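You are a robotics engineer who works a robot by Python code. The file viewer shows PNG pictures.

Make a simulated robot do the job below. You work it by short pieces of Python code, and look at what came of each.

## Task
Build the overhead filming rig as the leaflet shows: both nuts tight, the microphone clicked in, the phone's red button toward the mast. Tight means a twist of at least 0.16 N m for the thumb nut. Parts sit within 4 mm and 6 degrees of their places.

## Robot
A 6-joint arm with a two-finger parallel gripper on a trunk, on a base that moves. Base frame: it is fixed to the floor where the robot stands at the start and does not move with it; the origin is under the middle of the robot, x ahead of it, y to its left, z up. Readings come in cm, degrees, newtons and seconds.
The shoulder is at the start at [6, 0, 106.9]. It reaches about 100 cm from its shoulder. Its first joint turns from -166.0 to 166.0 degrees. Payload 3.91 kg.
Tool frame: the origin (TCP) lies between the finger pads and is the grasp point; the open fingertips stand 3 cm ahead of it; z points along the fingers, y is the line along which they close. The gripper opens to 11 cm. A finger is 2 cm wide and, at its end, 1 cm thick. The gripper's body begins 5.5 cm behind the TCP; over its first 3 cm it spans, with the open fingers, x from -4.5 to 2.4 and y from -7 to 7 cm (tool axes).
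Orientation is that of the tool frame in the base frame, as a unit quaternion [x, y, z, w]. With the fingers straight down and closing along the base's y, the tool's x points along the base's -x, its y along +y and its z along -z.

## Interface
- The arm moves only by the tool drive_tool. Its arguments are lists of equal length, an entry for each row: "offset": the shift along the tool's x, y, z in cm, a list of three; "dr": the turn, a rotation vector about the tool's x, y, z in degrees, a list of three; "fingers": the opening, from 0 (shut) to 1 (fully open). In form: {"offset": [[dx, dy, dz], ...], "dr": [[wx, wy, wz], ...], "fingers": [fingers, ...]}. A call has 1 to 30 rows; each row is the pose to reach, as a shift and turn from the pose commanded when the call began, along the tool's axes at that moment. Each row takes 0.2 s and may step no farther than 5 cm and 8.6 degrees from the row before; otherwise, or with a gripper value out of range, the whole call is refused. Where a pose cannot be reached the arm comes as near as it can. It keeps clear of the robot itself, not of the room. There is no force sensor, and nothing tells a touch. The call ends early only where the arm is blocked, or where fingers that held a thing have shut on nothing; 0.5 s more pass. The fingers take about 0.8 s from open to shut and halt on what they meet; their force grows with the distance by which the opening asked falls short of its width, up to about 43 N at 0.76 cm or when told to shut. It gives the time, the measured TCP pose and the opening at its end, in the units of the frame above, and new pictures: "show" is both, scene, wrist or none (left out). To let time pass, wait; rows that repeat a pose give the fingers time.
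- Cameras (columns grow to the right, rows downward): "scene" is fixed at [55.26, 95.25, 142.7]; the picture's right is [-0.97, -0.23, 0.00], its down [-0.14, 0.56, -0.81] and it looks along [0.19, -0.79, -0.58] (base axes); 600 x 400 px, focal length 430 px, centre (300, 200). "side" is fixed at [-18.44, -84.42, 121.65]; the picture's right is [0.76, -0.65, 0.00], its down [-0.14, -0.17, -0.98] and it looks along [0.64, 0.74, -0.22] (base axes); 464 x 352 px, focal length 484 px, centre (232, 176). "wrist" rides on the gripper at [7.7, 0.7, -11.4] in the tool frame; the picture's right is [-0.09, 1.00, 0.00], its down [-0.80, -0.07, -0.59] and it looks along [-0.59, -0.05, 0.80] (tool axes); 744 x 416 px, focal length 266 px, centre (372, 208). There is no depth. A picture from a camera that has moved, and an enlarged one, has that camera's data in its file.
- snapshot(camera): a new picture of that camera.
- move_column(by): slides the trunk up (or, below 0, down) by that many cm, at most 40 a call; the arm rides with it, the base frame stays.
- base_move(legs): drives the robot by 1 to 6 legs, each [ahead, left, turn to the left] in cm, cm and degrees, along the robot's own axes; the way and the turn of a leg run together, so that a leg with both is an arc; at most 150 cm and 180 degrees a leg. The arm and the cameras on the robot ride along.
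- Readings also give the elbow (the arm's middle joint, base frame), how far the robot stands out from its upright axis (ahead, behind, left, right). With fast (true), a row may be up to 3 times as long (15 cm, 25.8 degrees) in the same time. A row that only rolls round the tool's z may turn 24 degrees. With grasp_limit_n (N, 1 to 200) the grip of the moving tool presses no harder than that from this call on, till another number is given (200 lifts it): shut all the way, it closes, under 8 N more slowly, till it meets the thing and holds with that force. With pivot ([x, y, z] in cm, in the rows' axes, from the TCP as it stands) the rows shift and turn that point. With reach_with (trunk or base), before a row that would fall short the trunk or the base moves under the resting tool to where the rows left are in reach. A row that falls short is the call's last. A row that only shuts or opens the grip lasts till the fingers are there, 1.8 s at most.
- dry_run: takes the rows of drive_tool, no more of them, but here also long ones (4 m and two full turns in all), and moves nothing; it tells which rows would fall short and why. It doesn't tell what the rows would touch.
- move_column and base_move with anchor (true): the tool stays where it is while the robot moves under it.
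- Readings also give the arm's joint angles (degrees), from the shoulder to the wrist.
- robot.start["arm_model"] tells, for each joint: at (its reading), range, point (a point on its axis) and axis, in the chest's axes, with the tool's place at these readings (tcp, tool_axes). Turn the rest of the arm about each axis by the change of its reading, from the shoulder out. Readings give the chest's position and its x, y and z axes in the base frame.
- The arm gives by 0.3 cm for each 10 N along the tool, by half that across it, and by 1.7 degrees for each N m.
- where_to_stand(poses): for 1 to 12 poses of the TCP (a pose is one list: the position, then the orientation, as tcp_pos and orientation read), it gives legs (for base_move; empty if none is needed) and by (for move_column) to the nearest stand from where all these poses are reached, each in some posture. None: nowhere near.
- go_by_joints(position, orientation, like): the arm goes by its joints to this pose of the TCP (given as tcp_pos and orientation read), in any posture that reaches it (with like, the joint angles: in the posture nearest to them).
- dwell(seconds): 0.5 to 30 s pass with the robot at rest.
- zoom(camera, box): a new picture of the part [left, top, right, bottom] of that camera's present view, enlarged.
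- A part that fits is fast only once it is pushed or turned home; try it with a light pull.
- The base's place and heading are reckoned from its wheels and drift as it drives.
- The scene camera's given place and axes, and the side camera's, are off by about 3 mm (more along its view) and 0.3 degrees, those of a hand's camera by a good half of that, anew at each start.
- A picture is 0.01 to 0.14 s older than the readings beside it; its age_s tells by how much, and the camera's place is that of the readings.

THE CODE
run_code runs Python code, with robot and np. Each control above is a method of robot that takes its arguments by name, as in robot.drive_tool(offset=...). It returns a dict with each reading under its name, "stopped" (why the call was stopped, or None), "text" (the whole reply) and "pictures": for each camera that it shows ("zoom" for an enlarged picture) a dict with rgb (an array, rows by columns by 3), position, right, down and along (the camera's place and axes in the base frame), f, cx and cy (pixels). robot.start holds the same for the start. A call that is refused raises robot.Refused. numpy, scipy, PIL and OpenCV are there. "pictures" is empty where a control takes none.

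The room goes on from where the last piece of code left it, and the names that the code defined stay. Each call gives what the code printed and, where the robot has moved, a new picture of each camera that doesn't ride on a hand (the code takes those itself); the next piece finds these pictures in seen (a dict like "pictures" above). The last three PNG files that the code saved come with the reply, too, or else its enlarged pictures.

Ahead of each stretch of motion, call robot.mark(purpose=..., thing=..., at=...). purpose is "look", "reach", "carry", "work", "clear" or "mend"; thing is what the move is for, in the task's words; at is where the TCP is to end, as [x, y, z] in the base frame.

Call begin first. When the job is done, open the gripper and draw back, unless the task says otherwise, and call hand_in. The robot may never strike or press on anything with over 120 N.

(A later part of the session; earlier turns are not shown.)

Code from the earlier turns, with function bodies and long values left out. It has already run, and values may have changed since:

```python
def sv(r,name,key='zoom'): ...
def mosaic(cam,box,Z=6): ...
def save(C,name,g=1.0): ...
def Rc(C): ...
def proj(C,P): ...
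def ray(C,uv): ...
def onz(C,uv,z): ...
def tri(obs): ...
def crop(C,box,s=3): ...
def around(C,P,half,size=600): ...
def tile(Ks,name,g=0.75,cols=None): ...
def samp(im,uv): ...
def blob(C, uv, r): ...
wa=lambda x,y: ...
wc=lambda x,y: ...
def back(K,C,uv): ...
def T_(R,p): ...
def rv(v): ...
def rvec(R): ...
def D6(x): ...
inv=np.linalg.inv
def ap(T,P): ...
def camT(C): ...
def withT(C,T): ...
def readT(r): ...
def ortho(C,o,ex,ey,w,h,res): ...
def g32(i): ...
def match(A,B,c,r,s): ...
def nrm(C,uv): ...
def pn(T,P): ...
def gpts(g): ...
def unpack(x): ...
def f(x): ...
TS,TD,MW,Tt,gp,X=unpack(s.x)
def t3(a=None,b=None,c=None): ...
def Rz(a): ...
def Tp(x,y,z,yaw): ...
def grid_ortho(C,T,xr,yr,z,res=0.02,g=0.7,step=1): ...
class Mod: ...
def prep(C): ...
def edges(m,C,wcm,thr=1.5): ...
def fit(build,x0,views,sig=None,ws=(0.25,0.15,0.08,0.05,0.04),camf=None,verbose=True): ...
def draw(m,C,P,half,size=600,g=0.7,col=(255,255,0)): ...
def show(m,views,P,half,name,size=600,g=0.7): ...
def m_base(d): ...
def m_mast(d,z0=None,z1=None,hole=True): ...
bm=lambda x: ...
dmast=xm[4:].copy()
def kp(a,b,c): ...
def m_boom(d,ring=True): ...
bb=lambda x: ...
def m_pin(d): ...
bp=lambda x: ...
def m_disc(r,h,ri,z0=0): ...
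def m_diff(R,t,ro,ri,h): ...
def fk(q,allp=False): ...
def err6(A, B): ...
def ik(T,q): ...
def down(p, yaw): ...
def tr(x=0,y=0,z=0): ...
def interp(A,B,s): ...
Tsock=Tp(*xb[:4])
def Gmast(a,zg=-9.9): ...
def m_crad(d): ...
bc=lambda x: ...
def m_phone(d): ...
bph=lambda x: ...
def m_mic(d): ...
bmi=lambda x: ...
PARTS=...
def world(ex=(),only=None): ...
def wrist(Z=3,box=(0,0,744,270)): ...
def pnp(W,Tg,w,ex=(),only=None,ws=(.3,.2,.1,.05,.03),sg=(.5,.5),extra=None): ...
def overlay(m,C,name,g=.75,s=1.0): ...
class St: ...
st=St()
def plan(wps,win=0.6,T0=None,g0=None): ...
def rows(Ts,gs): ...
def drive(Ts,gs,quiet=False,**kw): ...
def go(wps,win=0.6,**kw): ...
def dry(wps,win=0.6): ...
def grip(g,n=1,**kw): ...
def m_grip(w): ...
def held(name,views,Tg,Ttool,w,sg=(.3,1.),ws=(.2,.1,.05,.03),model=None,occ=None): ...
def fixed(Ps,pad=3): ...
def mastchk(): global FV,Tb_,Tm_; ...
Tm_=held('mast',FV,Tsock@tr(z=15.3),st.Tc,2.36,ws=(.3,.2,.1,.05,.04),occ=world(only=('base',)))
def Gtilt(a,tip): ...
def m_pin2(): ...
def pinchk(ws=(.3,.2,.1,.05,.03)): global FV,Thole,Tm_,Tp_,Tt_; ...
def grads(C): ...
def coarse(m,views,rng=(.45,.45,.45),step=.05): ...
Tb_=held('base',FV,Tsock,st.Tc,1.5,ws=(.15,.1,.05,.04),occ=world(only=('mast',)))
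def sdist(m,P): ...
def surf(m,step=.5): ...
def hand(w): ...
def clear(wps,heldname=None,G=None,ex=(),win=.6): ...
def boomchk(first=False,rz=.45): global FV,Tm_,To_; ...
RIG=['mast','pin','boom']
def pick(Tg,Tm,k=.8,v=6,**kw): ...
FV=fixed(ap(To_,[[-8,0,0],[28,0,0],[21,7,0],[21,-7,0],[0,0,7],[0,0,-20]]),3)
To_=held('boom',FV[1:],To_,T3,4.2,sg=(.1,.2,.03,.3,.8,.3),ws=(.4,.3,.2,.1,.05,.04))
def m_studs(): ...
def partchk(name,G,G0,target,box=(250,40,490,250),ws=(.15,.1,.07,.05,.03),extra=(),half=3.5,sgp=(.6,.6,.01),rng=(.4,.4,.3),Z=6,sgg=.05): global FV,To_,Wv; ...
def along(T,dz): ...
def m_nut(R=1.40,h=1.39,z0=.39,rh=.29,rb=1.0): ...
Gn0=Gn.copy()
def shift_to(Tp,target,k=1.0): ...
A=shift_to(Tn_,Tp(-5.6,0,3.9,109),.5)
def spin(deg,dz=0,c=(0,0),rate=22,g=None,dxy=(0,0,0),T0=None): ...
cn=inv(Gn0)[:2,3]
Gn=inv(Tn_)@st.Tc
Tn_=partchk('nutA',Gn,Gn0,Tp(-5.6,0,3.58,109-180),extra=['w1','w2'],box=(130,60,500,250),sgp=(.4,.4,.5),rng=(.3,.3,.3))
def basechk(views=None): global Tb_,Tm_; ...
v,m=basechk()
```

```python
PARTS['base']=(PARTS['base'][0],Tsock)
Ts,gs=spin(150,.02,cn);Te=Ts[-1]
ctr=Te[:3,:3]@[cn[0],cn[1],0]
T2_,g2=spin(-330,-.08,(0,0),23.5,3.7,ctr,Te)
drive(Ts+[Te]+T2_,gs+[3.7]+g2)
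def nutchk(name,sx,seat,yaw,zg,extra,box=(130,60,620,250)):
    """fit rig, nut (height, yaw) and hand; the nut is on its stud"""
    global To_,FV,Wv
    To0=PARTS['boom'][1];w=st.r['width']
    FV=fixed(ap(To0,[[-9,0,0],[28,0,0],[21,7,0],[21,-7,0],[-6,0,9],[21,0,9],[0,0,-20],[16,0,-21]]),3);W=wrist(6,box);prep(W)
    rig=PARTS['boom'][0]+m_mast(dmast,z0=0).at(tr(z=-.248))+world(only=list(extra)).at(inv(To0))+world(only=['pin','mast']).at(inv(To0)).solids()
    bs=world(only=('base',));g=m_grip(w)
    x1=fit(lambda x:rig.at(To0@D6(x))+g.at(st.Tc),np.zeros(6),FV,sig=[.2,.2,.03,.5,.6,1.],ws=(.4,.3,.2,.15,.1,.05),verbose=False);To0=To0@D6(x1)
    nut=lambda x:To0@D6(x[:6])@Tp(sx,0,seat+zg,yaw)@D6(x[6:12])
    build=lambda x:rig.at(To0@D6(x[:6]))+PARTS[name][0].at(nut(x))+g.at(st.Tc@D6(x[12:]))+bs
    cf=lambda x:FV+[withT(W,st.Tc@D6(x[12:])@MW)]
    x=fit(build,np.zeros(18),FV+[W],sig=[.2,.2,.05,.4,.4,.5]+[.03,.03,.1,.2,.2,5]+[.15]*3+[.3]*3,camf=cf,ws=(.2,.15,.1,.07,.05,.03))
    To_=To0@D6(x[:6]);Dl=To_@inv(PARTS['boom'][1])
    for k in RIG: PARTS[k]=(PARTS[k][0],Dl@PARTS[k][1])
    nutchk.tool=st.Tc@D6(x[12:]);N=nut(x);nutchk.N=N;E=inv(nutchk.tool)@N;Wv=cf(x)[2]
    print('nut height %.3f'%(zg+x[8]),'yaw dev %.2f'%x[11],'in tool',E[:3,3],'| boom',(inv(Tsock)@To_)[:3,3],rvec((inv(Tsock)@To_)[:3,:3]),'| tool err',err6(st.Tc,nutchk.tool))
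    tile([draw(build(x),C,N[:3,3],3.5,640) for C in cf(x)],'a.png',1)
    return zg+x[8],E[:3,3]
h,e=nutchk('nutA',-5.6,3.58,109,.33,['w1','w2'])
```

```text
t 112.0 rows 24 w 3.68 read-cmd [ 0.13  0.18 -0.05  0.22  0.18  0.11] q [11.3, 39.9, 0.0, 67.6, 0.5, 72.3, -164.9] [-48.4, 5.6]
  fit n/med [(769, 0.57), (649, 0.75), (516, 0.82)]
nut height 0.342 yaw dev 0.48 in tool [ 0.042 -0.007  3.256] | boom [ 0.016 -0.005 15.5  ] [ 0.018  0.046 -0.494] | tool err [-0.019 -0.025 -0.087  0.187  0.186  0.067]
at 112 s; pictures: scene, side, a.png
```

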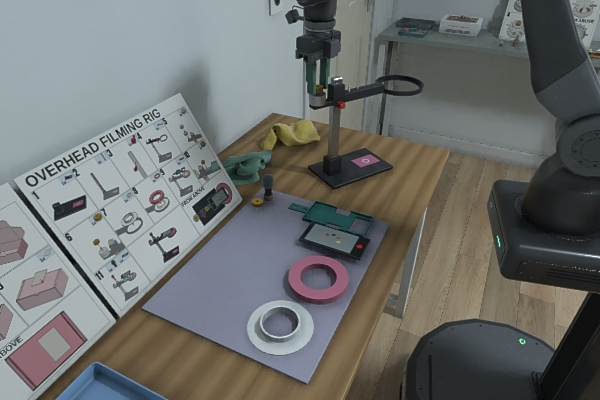

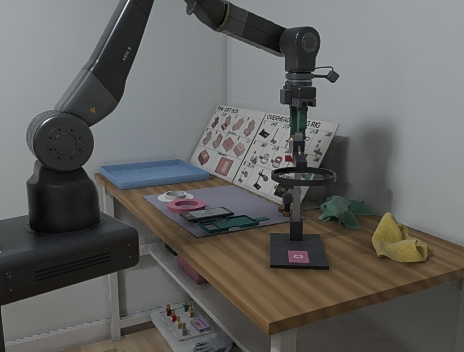

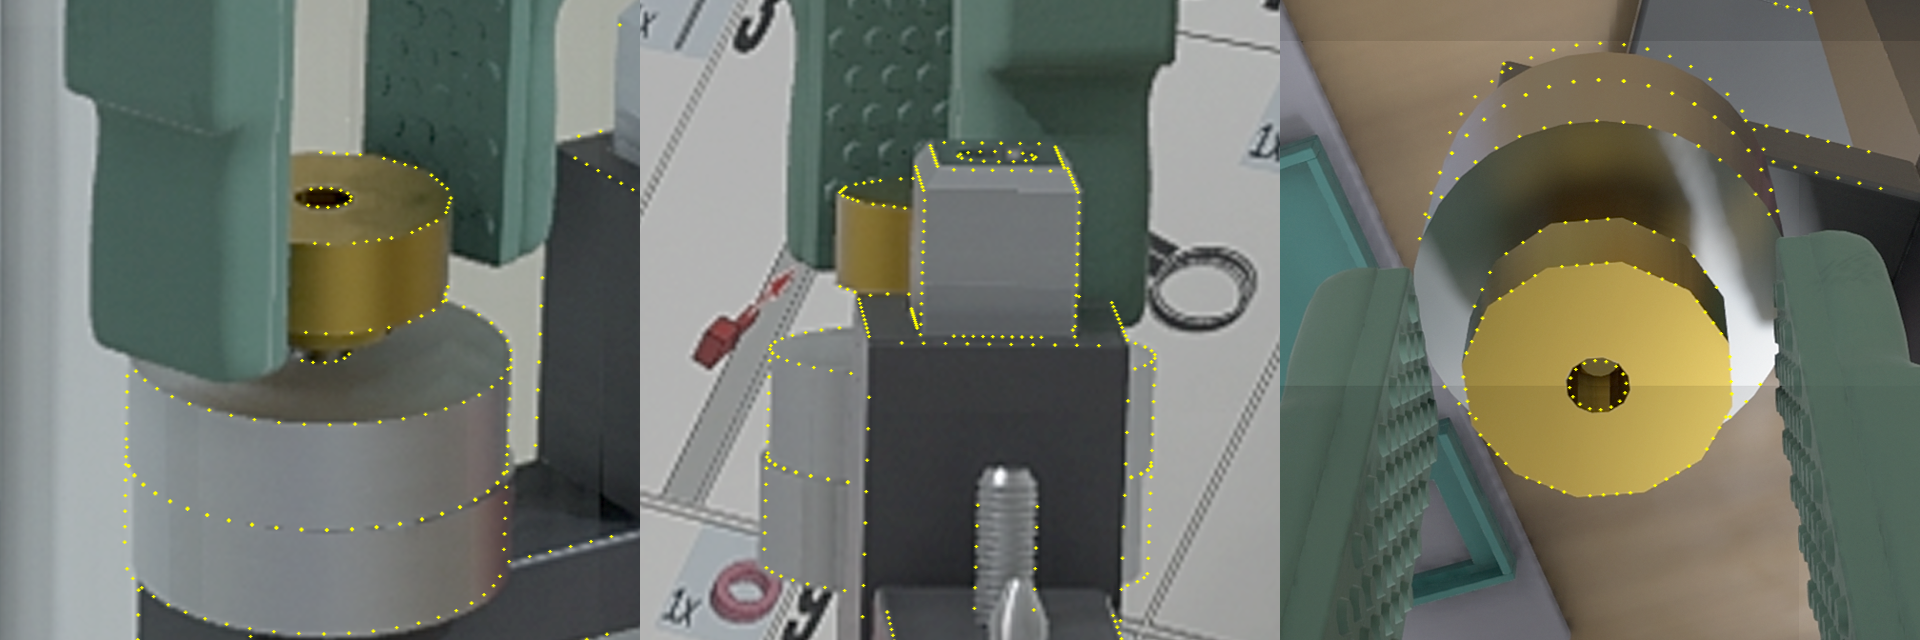

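```python
for i in range(2):
    Ts,gs=spin(330,.088,(0,0),23.5,0);drive([st.Tc]+Ts,[0]+gs)
    Ts,gs=spin(-330,0,(0,0),23.5,3.6);drive([st.Tc]+Ts,[3.6]+gs)
    h,e=nutchk('nutA',-5.6,3.58,109,h-.09,['w1','w2'])
```

```text
t 116.6 rows 16 w 2.69 read-cmd [-0.09  0.33  0.15 -0.07 -0.02  0.14] q [11.2, 39.7, 0.0, 68.1, 0.3, 71.7, 165.3] [-48.4, 5.6]
t 120.7 rows 16 w 3.56 read-cmd [-0.13  0.25  0.04  0.   -0.23 -0.12] q [11.2, 39.4, 0.0, 68.4, 0.4, 71.4, -164.7] [-48.4, 5.6]
  fit n/med [(754, 0.59), (644, 0.74), (508, 0.76)]
nut height 0.252 yaw dev 0.78 in tool [0.227 0.008 3.31 ] | boom [-0.018 -0.009 15.5  ] [ 0.063  0.307 -0.523] | tool err [-0.184  0.103 -0.012 -0.008 -0.296  0.083]
t 125.6 rows 16 w 2.66 read-cmd [-0.03  0.19  0.03  0.04 -0.02 -0.09] q [11.2, 39.7, 0.0, 68.1, 0.4, 71.7, 165.2] [-48.4, 5.6]
t 130.3 rows 16 w 3.58 read-cmd [ 0.14  0.22  0.02  0.05 -0.01  0.24] q [11.2, 39.9, 0.0, 67.9, 0.5, 71.8, -164.9] [-48.4, 5.6]
  fit n/med [(751, 0.59), (643, 0.72), (514, 0.8)]
nut height 0.155 yaw dev 1.00 in tool [0.081 0.096 3.239] | boom [ 0.002 -0.015 15.499] [ 0.044  0.409 -0.609] | tool err [-0.024  0.077 -0.08   0.113  0.055  0.195]
at 130 s; pictures: scene, side, a.png
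```

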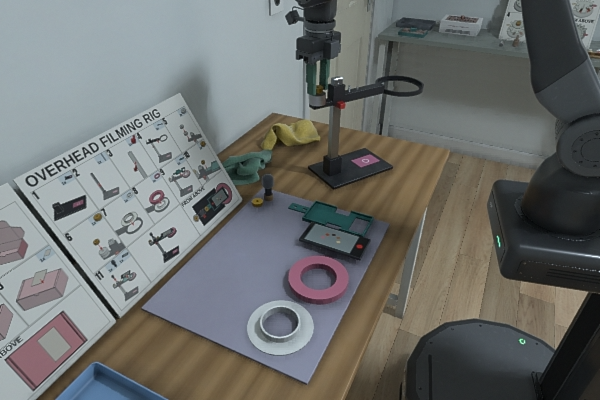

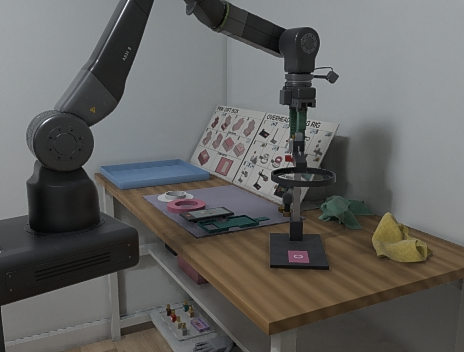

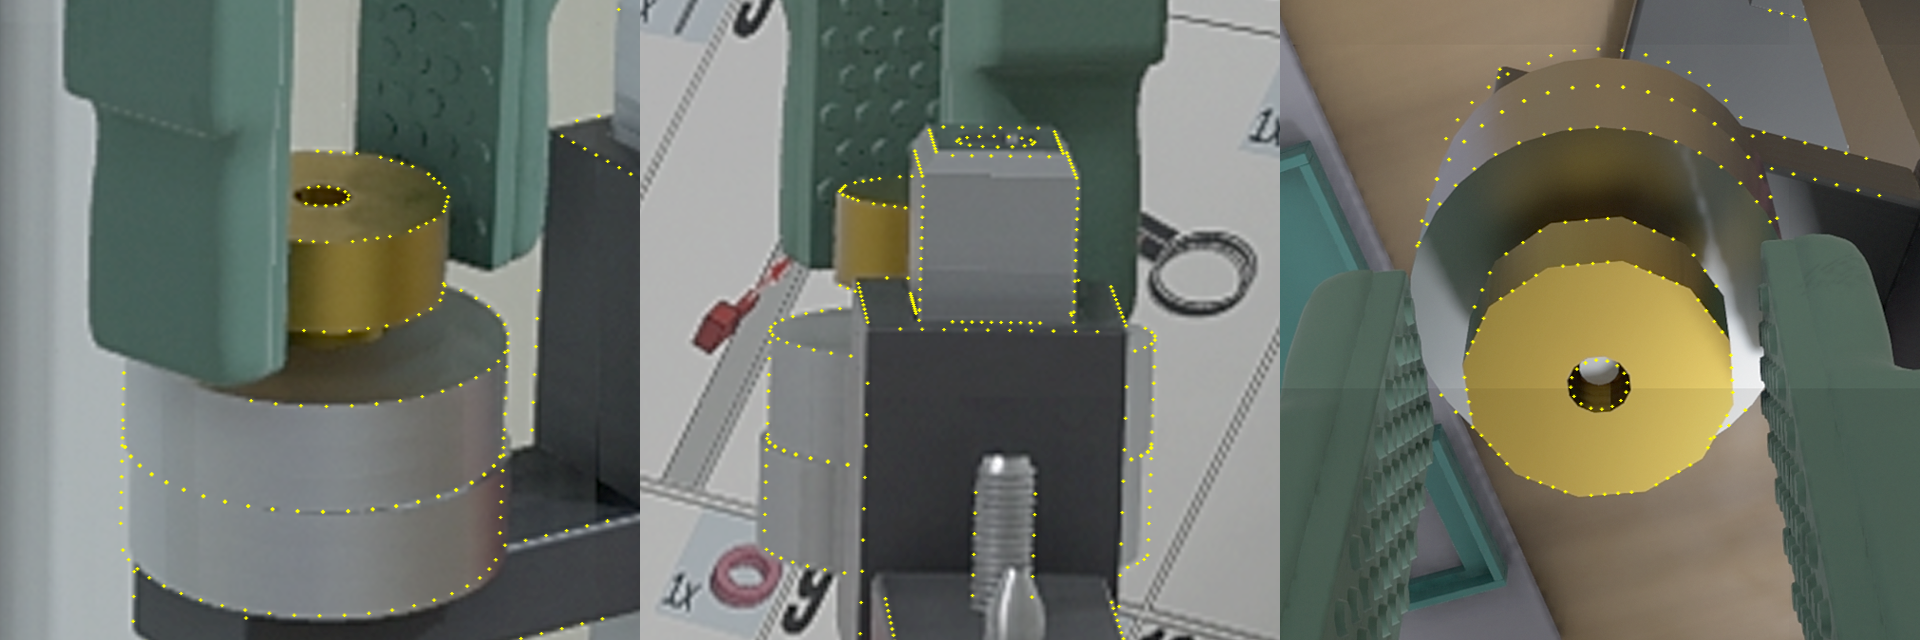

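```python
Ts,gs=spin(330,.085,(0,0),23.5,0,dxy=(0.01,-.04,0));drive([st.Tc]+Ts,[0]+gs,grasp_limit_n=12)
h,e=nutchk('nutA',-5.6,3.58,109+1,h-.09,['w1','w2'])
```

```text
t 135.5 rows 16 w 2.66 read-cmd [ 0.14  0.12 -0.02 -0.19  0.2  -0.09] q [11.2, 39.9, 0.0, 68.0, 0.3, 71.7, 165.4] [-48.4, 5.6]
  fit n/med [(749, 0.55), (640, 0.72), (297, 0.45)]
nut height 0.070 yaw dev 0.27 in tool [ 0.067 -0.004  3.179] | boom [-0.021 -0.025 15.518] [ 0.06   0.565 -0.973] | tool err [-0.024  0.026 -0.106 -0.212  0.072 -0.149]
at 136 s; pictures: scene, side, a.png
```

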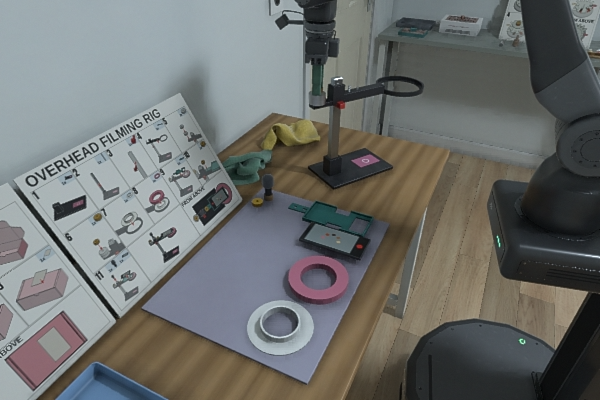

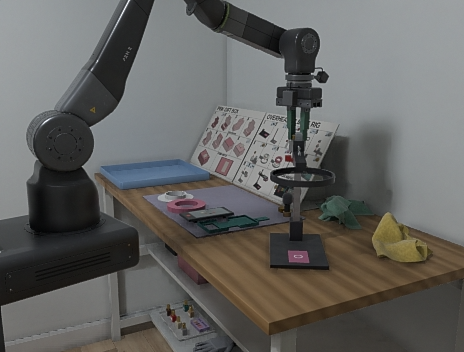

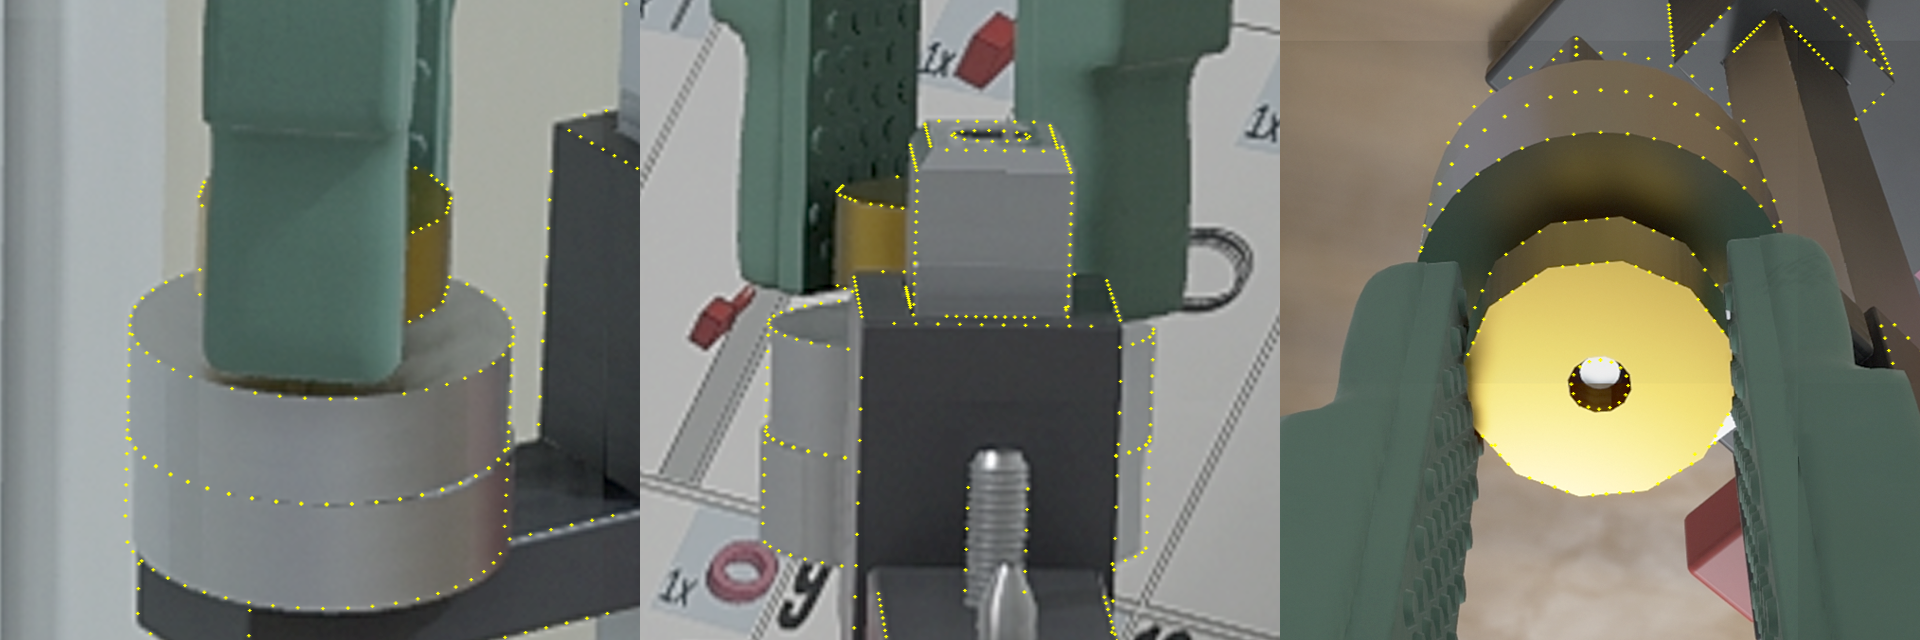

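```python
Ts,gs=spin(-330,-.12,(0,0),23.5,3.6);drive([st.Tc]+Ts,[3.6]+gs)
Ts,gs=spin(150,.04,(0,0),18,0);drive([st.Tc]+Ts,[0]+gs)
def nutyaw():
    """yaw of the nut's flats against the pads, from the wrist picture alone"""
    W=withT(wrist(6,(310,120,434,220)),MW);out=[]
    N=inv(nutchk.tool)@nutchk.N
    for a0 in(-10,0,10):
        x=fit(lambda x:PARTS['nutA'][0].at(T_(np.diag([1.,-1,-1]),N[:3,3])@Tp(*x))+m_grip(st.r['width']),[0,0,0,a0],[W],sig=[.05,.05,.05,20],ws=(.06,.05,.03,.02,.02,.02),verbose=False);out.append(((x[3]+15)%30-15,fit.sd[3]))
    print('flats against pads',np.round(out,2).tolist());return min(out,key=lambda o:o[1])[0]
h,e=nutchk('nutA',-5.6,3.58,109+1,h-.04,['w1','w2']);nutyaw()
```

```text
t 140.2 rows 16 w 3.60 read-cmd [ 0.19  0.26 -0.17 -0.09 -0.1   0.24] q [11.2, 39.9, 0.0, 67.9, 0.3, 71.7, -164.8] [-48.4, 5.6]
t 143.7 rows 11 w 2.72 read-cmd [-0.03  0.14  0.07  0.05 -0.14  0.38] q [11.3, 39.7, 0.0, 68.0, 0.5, 71.6, -15.2] [-48.4, 5.6]
  fit n/med [(747, 0.58), (647, 0.67), (297, 0.56)]
nut height 0.039 yaw dev 11.22 in tool [-0.067 -0.009  3.425] | boom [-0.021 -0.051 15.505] [ 0.191  0.185 -1.826] | tool err [-0.027 -0.019 -0.022 -0.    -0.209  0.283]
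flats against pads [[10.98, 0.85], [10.89, 0.85], [10.93, 0.85]]
at 144 s; pictures: scene, side, a.png
```

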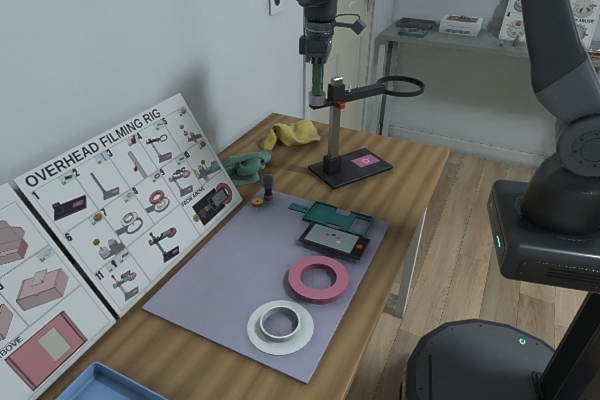

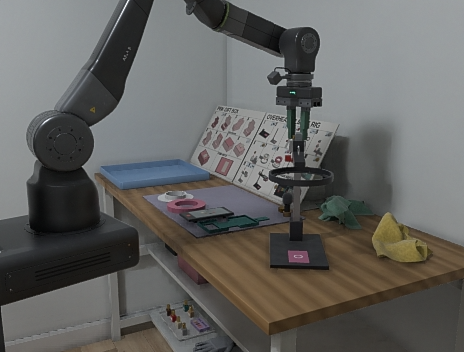

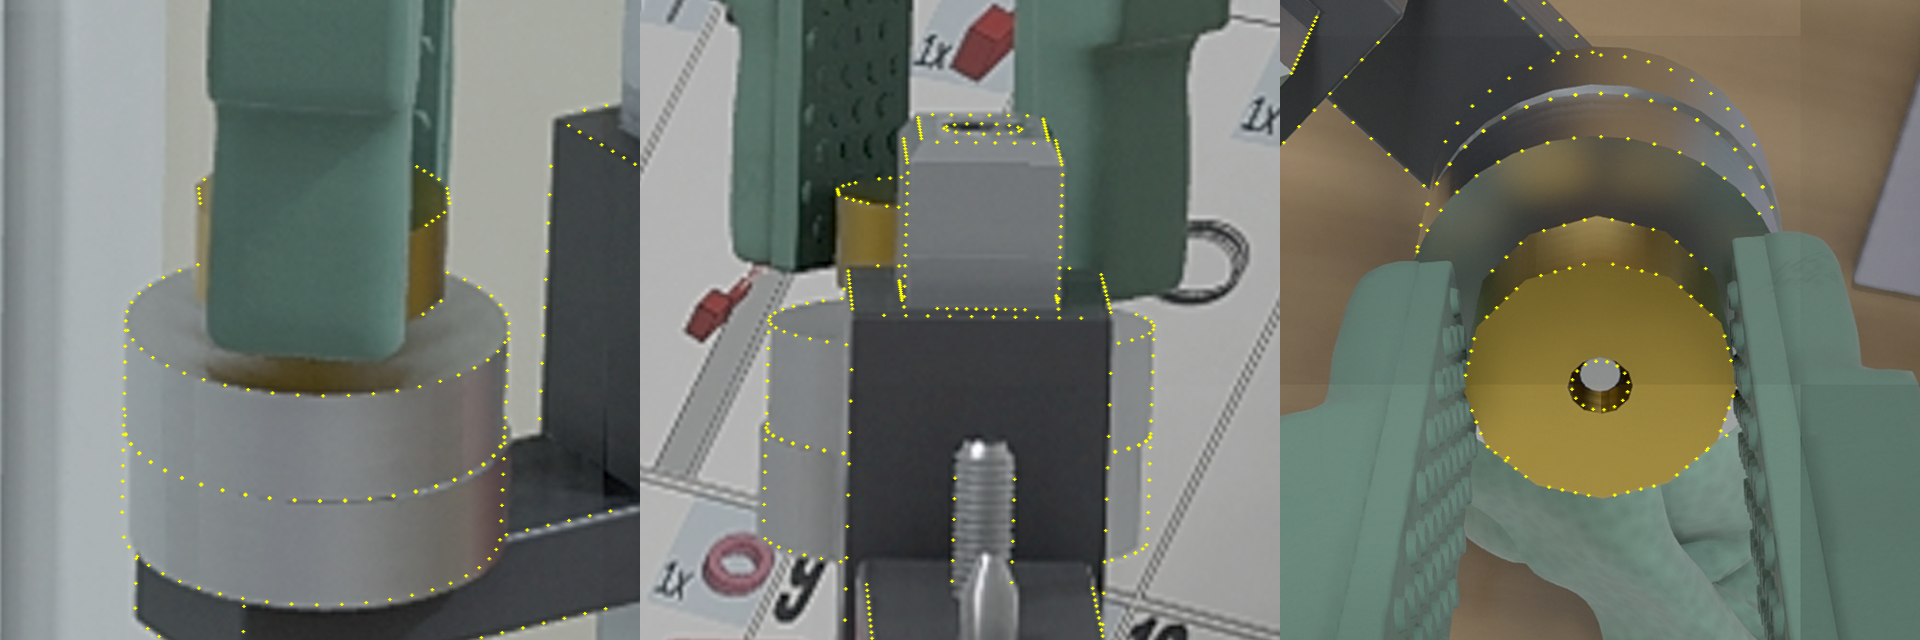

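```python
v,m=basechk();PARTS['base']=(PARTS['base'][0],Tsock)
Ts,gs=spin(12,0,(0,0),4,0);drive([st.Tc]+Ts,[0]+gs,grasp_limit_n=20)
h,e=nutchk('nutA',-5.6,3.58,109+1+11.2-8,h,['w1','w2']);nutyaw()
v,m=basechk();PARTS['base']=(PARTS['base'][0],Tsock)
```

```text
fit n/med [(151, 0.19), (138, 0.37)]
  held base [-0.008 -0.011 -0.019  0.165 -0.078 -0.023] [0.006 0.006 0.007 0.128 0.036 0.055]
  fit n/med [(155, 0.37), (106, 0.39)]
  held mast [ 0.002 -0.017  0.014  0.031  0.058 -0.012] [0.008 0.006 0.006 0.036 0.049 0.22 ]
base [-0.008 -0.011 -0.019] [ 0.165 -0.078 -0.023] mast lean [ 0.031  0.058 -0.012]
t 145.0 rows 5 w 2.71 read-cmd [ 0.09  0.36  0.11 -0.23 -0.04  0.22] q [11.1, 39.9, 0.0, 67.9, 0.2, 71.8, -2.7] [-48.4, 5.6]
  fit n/med [(745, 0.57), (651, 0.75), (345, 0.72)]
nut height 0.041 yaw dev 8.41 in tool [ 0.001 -0.007  3.397] | boom [-0.054 -0.068 15.504] [ 0.22   0.06  -1.592] | tool err [ 0.038  0.057 -0.061 -0.281 -0.093  0.411]
flats against pads [[-6.62, 0.76], [-6.6, 0.77], [12.59, 1.15]]
  fit n/med [(151, 0.18), (139, 0.38)]
  held base [-0.008 -0.012 -0.019  0.174 -0.079 -0.023] [0.006 0.006 0.007 0.127 0.036 0.055]
  fit n/med [(155, 0.35), (110, 0.51)]
  held mast [-0.024 -0.018  0.012  0.02  -0.032  0.027] [0.008 0.006 0.006 0.035 0.047 0.219]
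base [-0.008 -0.012 -0.019] [ 0.174 -0.079 -0.023] mast lean [ 0.02  -0.032  0.027]
at 145 s; pictures: scene, side, a.png
```

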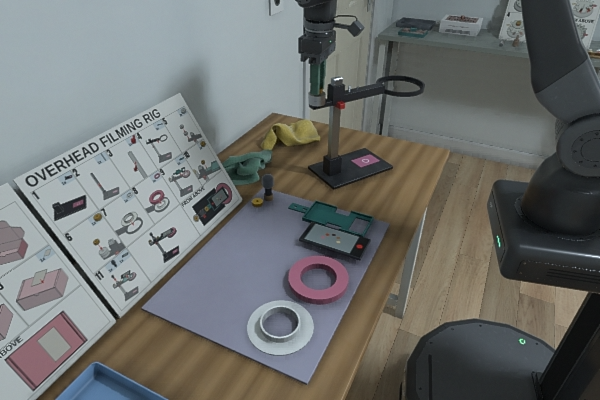

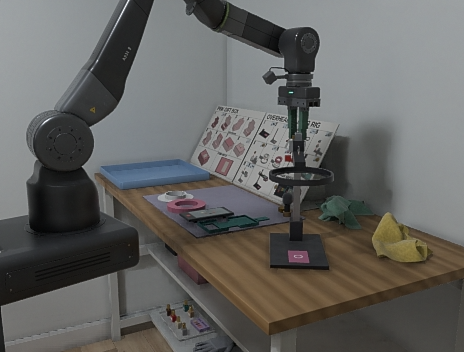

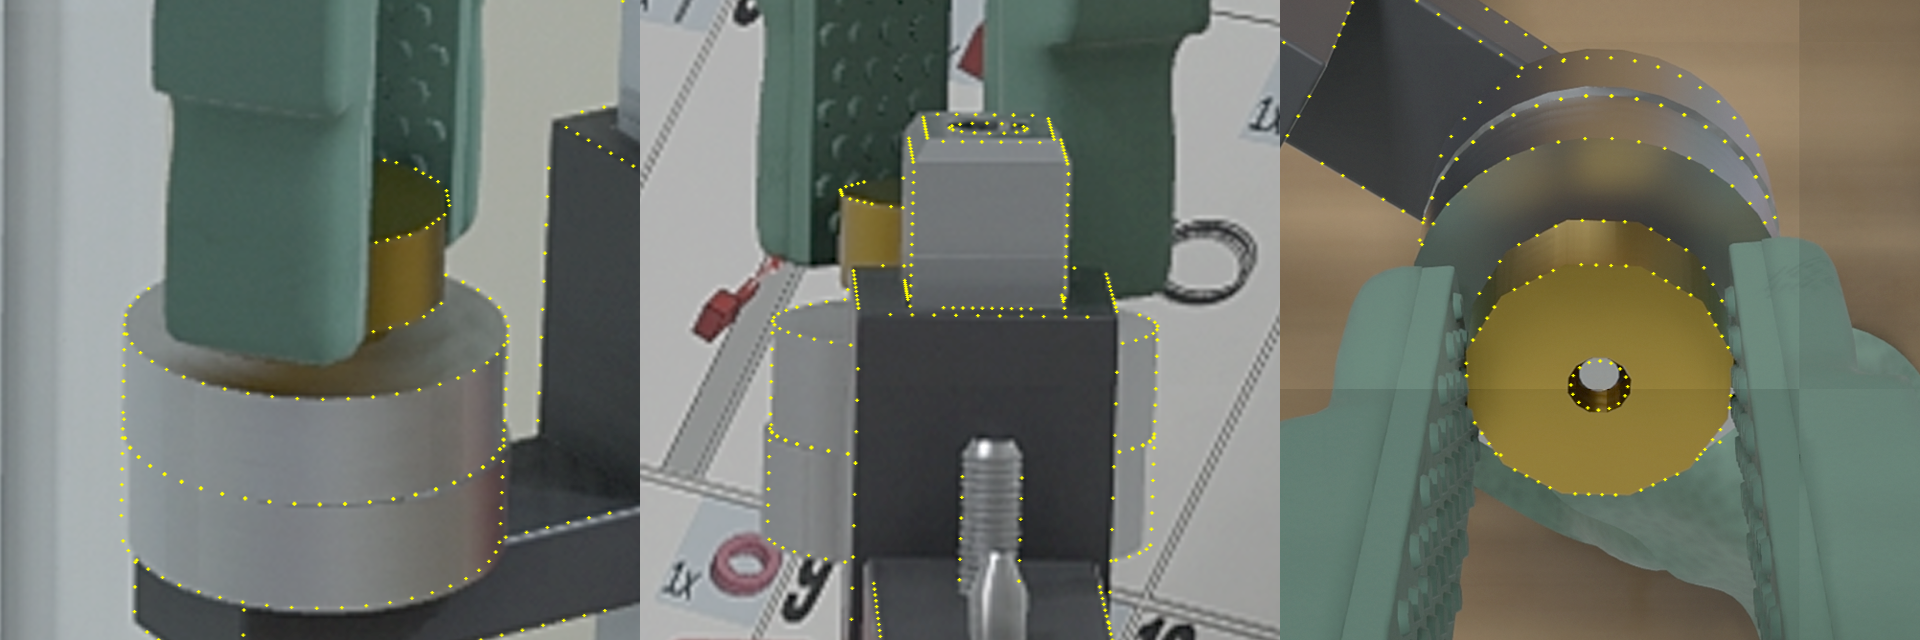

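```python
Ts,gs=spin(11,0,(0,0),4,0);drive(Ts,gs)
h,e=nutchk('nutA',-5.6,3.58,120,h,['w1','w2']);nutyaw()
v,m=basechk();PARTS['base']=(PARTS['base'][0],Tsock)
```

```text
t 146.2 rows 4 w 2.64 read-cmd [ 0.2   0.28  0.08 -0.07 -0.2   0.48] q [11.2, 39.8, 0.0, 67.9, 0.3, 71.7, 7.9] [-48.4, 5.6]
  fit n/med [(737, 0.55), (650, 0.76), (386, 0.66)]
nut height 0.044 yaw dev -0.25 in tool [-0.057 -0.003  3.433] | boom [-0.029 -0.024 15.505] [ 0.117  0.143 -2.102] | tool err [ 0.038 -0.017 -0.013 -0.204 -0.188  0.334]
flats against pads [[1.79, 0.81], [1.81, 0.81], [1.84, 0.81]]
  fit n/med [(151, 0.19), (139, 0.36)]
  held base [-0.007 -0.011 -0.019  0.144 -0.079 -0.015] [0.006 0.006 0.007 0.127 0.036 0.055]
  fit n/med [(155, 0.39), (108, 0.42)]
  held mast [-0.003  0.011  0.016 -0.092  0.038 -0.14 ] [0.008 0.006 0.006 0.037 0.048 0.22 ]
base [-0.007 -0.011 -0.019] [ 0.144 -0.079 -0.015] mast lean [-0.092  0.038 -0.14 ]
at 146 s; pictures: scene, side, a.png
```

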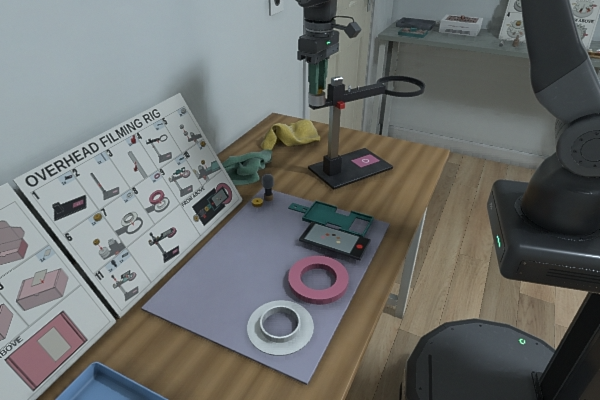

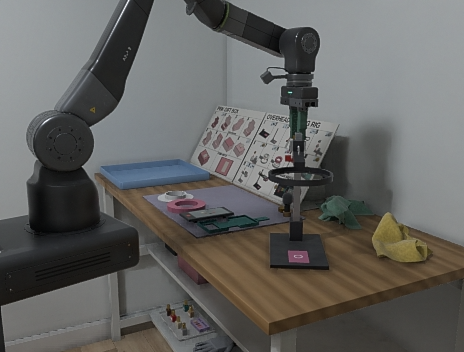

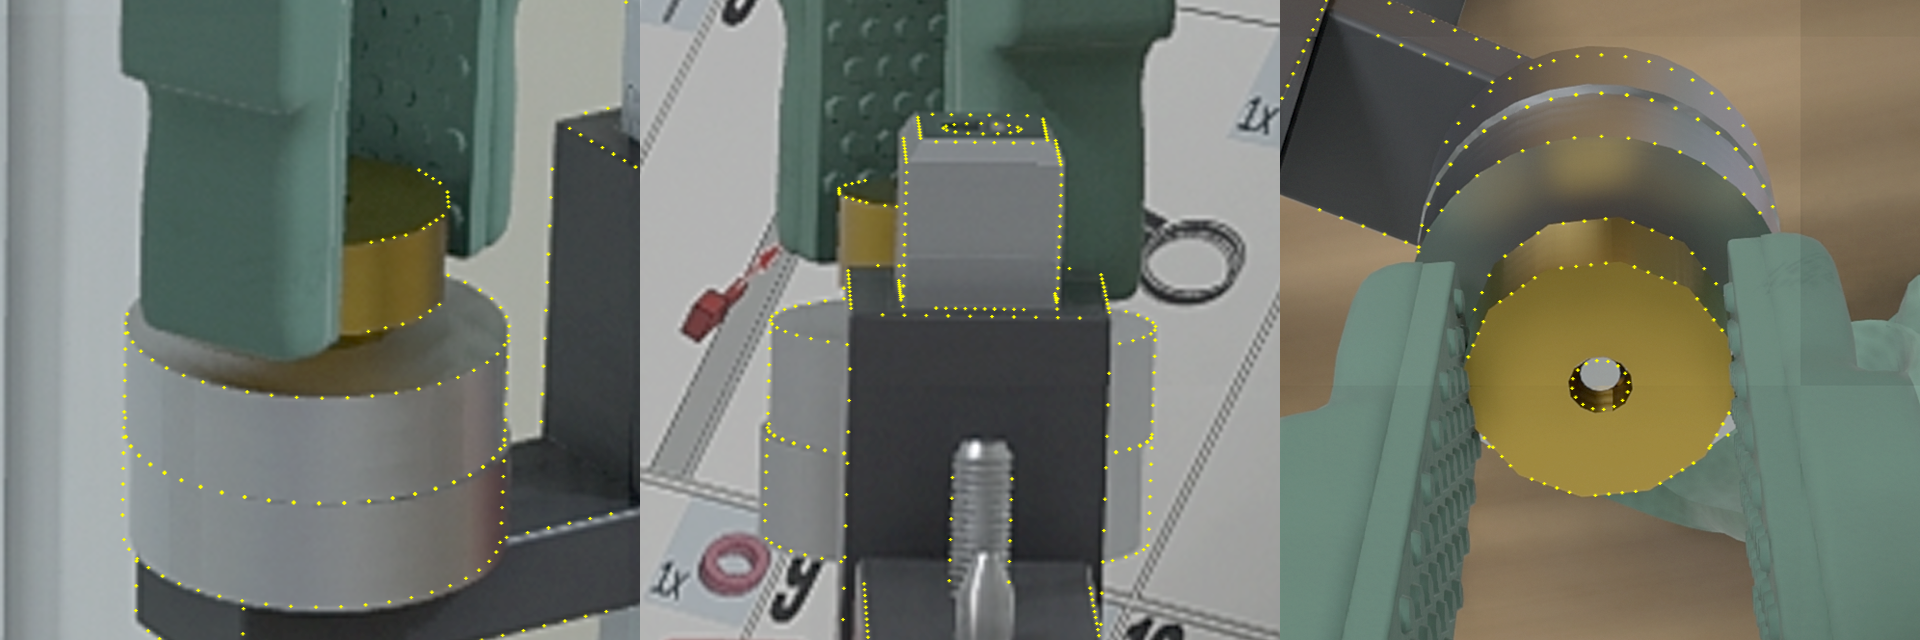

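```python
Ts,gs=spin(8,0,(0,0),4,0);drive(Ts,gs)
h,e=nutchk('nutA',-5.6,3.58,115,h,['w1','w2']);nutyaw()
v,m=basechk();PARTS['base']=(PARTS['base'][0],Tsock)
```

```text
t 147.2 rows 3 w 2.68 read-cmd [ 0.16  0.32  0.06 -0.23 -0.18  0.3 ] q [11.2, 39.8, 0.0, 68.0, 0.2, 71.6, 16.2] [-48.4, 5.6]
  fit n/med [(742, 0.56), (658, 0.77), (448, 0.85)]
nut height 0.028 yaw dev 1.38 in tool [-0.135 -0.003  3.405] | boom [-0.021 -0.004 15.501] [-0.026  0.058 -2.171] | tool err [-0.011 -0.015 -0.07  -0.2   -0.21   0.285]
flats against pads [[-12.02, 1.26], [6.51, 0.78], [6.53, 0.78]]
  fit n/med [(151, 0.2), (141, 0.36)]
  held base [-0.007 -0.012 -0.019  0.162 -0.078 -0.019] [0.006 0.006 0.007 0.126 0.036 0.055]
  fit n/med [(155, 0.37), (108, 0.57)]
  held mast [-0.001  0.039  0.014 -0.177  0.039 -0.145] [0.008 0.006 0.006 0.036 0.048 0.218]
base [-0.007 -0.012 -0.019] [ 0.162 -0.078 -0.019] mast lean [-0.177  0.039 -0.145]
at 147 s; pictures: scene, side, a.png
```

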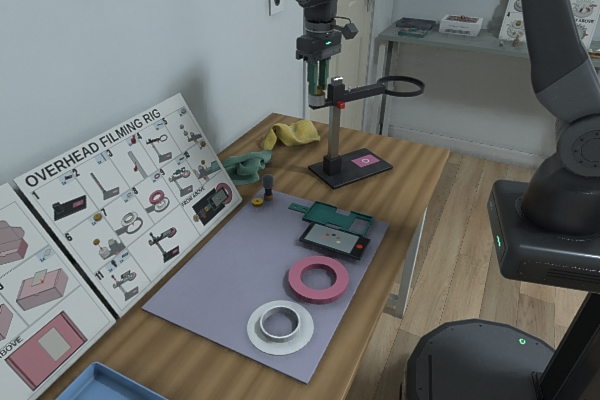

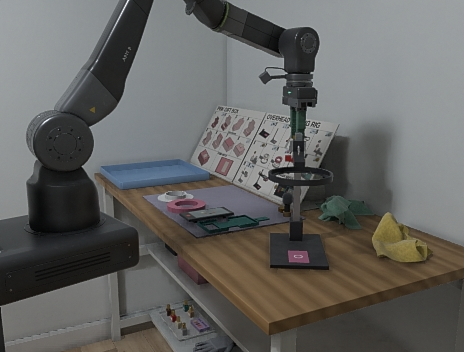

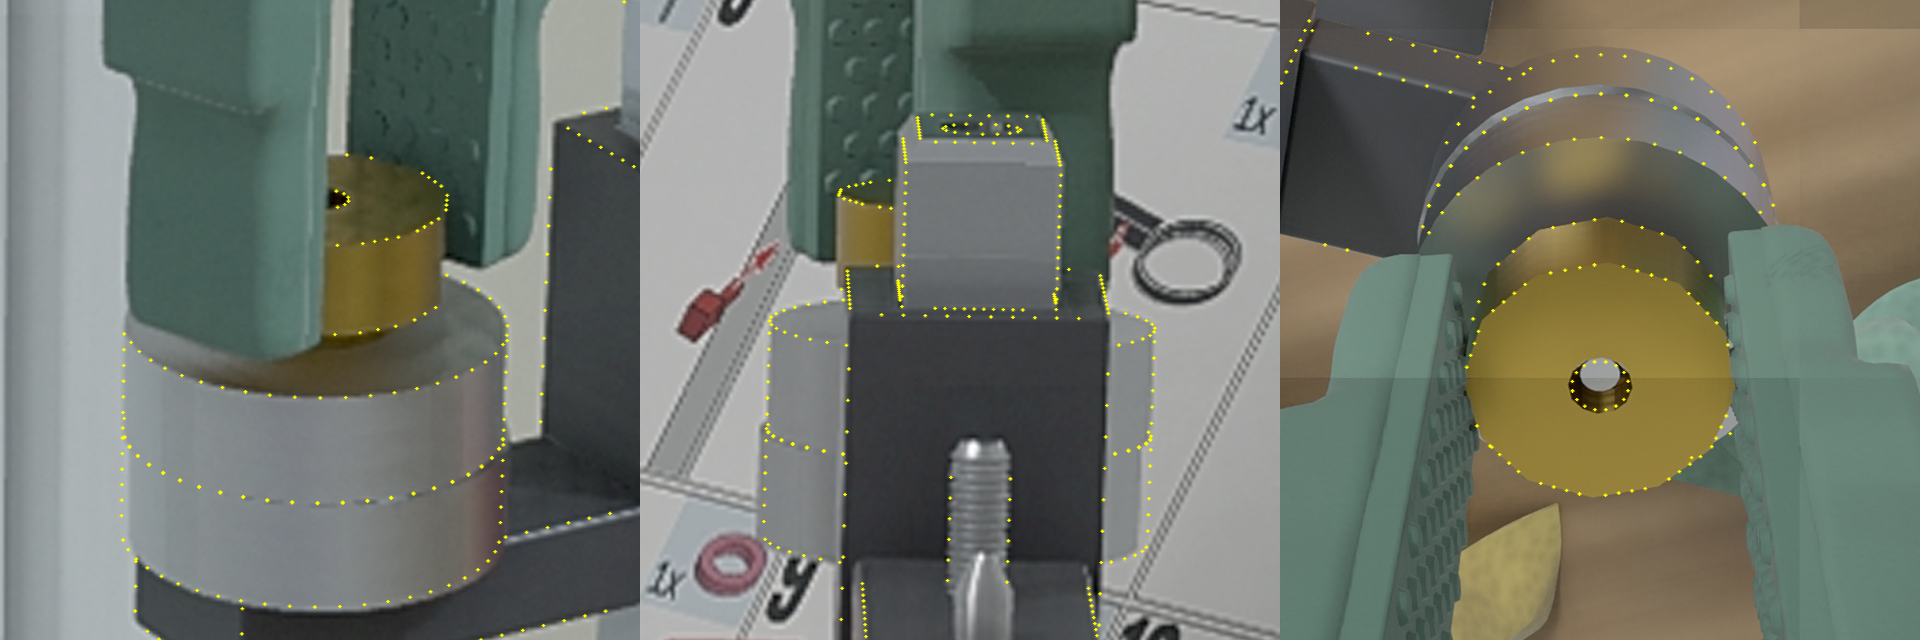

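```python
Ts,gs=spin(10,0,(-.06,0),4,0);drive([st.Tc]+Ts,[0]+gs,grasp_limit_n=38)
h,e=nutchk('nutA',-5.6,3.58,108,.035,['w1','w2']);nutyaw()
v,m=basechk();PARTS['base']=(PARTS['base'][0],Tsock)
```

```text
t 148.7 rows 5 w 2.64 read-cmd [ 0.12  0.18 -0.   -0.1  -0.01  0.4 ] q [11.2, 39.8, 0.0, 67.9, 0.3, 71.7, 25.9] [-48.4, 5.6]
  fit n/med [(757, 0.52), (654, 0.74), (488, 0.69)]
nut height 0.030 yaw dev 0.70 in tool [-0.152 -0.009  3.428] | boom [-0.034 -0.004 15.504] [ 0.051  0.013 -2.227] | tool err [ 0.01   0.035 -0.046 -0.163 -0.174  0.387]
flats against pads [[8.82, 0.86], [8.79, 0.86], [8.82, 0.86]]
  fit n/med [(151, 0.2), (138, 0.35)]
  held base [-0.007 -0.01  -0.019  0.146 -0.078 -0.02 ] [0.006 0.006 0.007 0.127 0.036 0.055]
  fit n/med [(154, 0.41), (108, 0.5)]
  held mast [-0.015  0.024  0.017 -0.129 -0.01  -0.118] [0.008 0.006 0.006 0.036 0.048 0.219]
base [-0.007 -0.01  -0.019] [ 0.146 -0.078 -0.02 ] mast lean [-0.129 -0.01  -0.118]
at 149 s; pictures: scene, side, a.png
```

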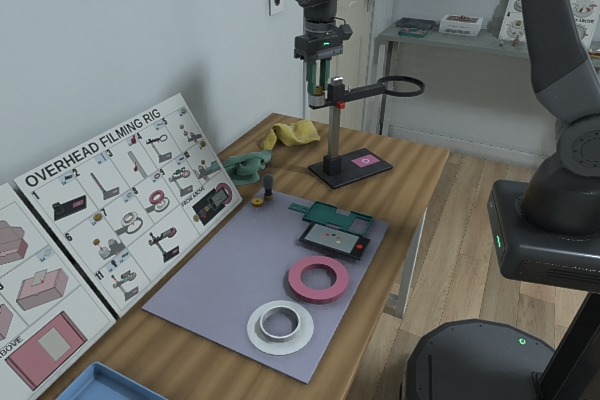

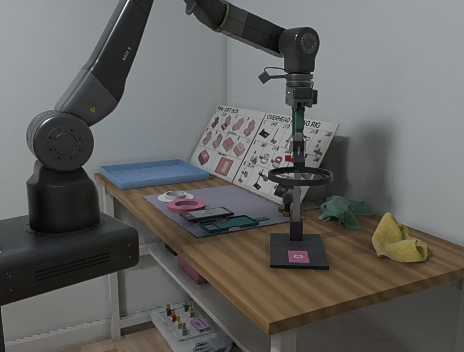

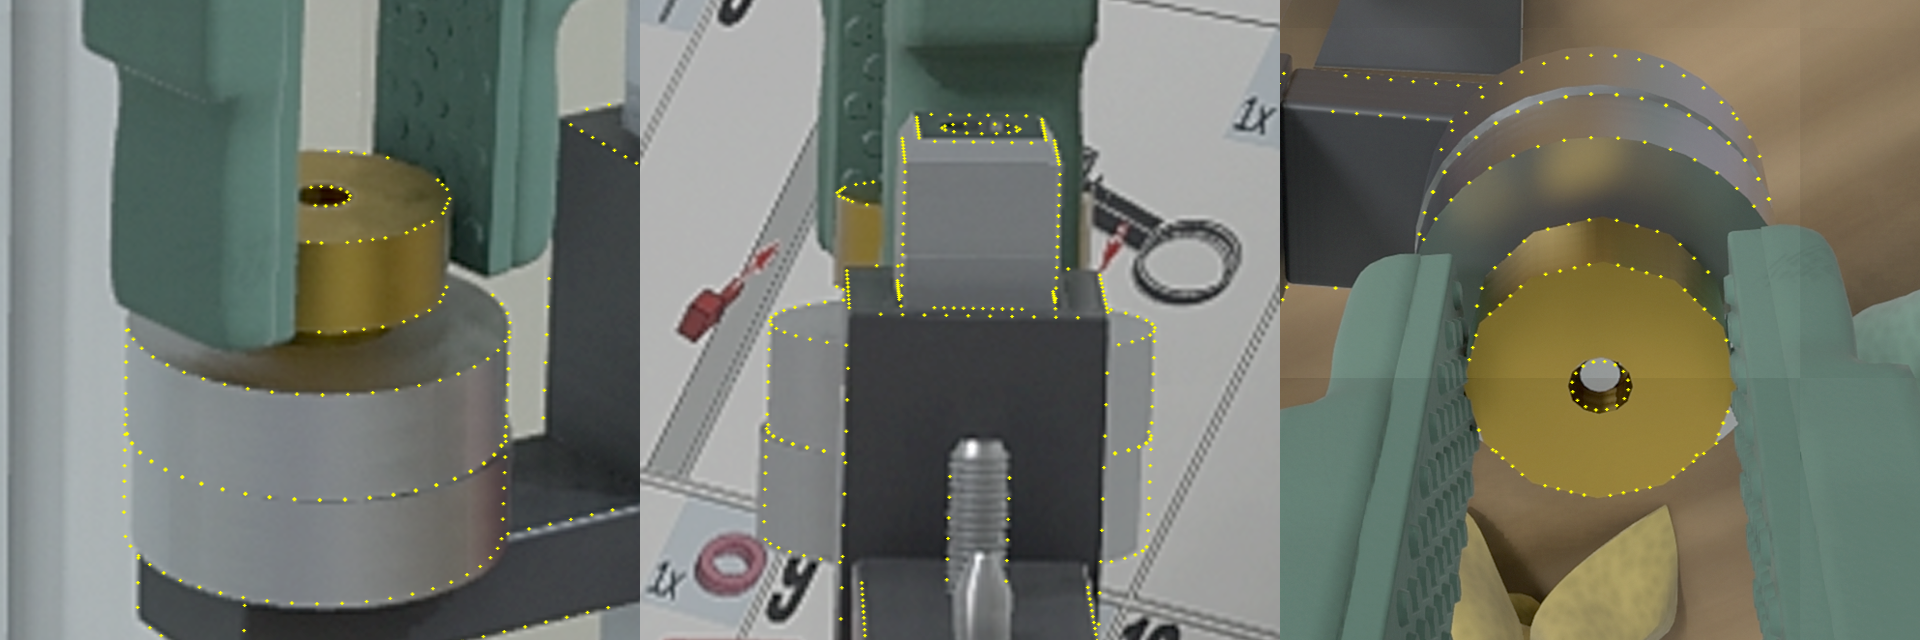

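```python
Ts,gs=spin(30,0.005,(-.08,0),8,0);drive(Ts,gs,grasp_limit_n=200)
a=nutyaw()
h,e=nutchk('nutA',-5.6,3.58,108.7-8.8+a,.03,['w1','w2'])
v,m=basechk();PARTS['base']=(PARTS['base'][0],Tsock)
```

```text
t 150.0 rows 5 w 2.63 read-cmd [0.12 0.11 0.04 0.1  0.01 0.59] q [11.3, 39.9, 0.0, 67.7, 0.6, 71.9, 55.5] [-48.4, 5.6]
flats against pads [[8.37, 0.81], [8.33, 0.81], [8.4, 0.83]]
  fit n/med [(763, 0.51), (648, 0.7), (454, 0.51)]
nut height 0.028 yaw dev 0.59 in tool [-0.158 -0.007  3.46 ] | boom [ 0.034  0.005 15.506] [ 0.028  0.285 -2.391] | tool err [ 0.009 -0.034  0.018  0.064 -0.126  0.651]
  fit n/med [(151, 0.2), (138, 0.35)]
  held base [-0.008 -0.011 -0.019  0.162 -0.076 -0.023] [0.006 0.006 0.007 0.127 0.036 0.055]
  fit n/med [(153, 0.44), (105, 0.65)]
  held mast [ 0.059  0.047  0.012 -0.209  0.227 -0.222] [0.008 0.006 0.006 0.037 0.049 0.222]
base [-0.008 -0.011 -0.019] [ 0.162 -0.076 -0.023] mast lean [-0.209  0.227 -0.222]
at 150 s; pictures: scene, side, a.png
```

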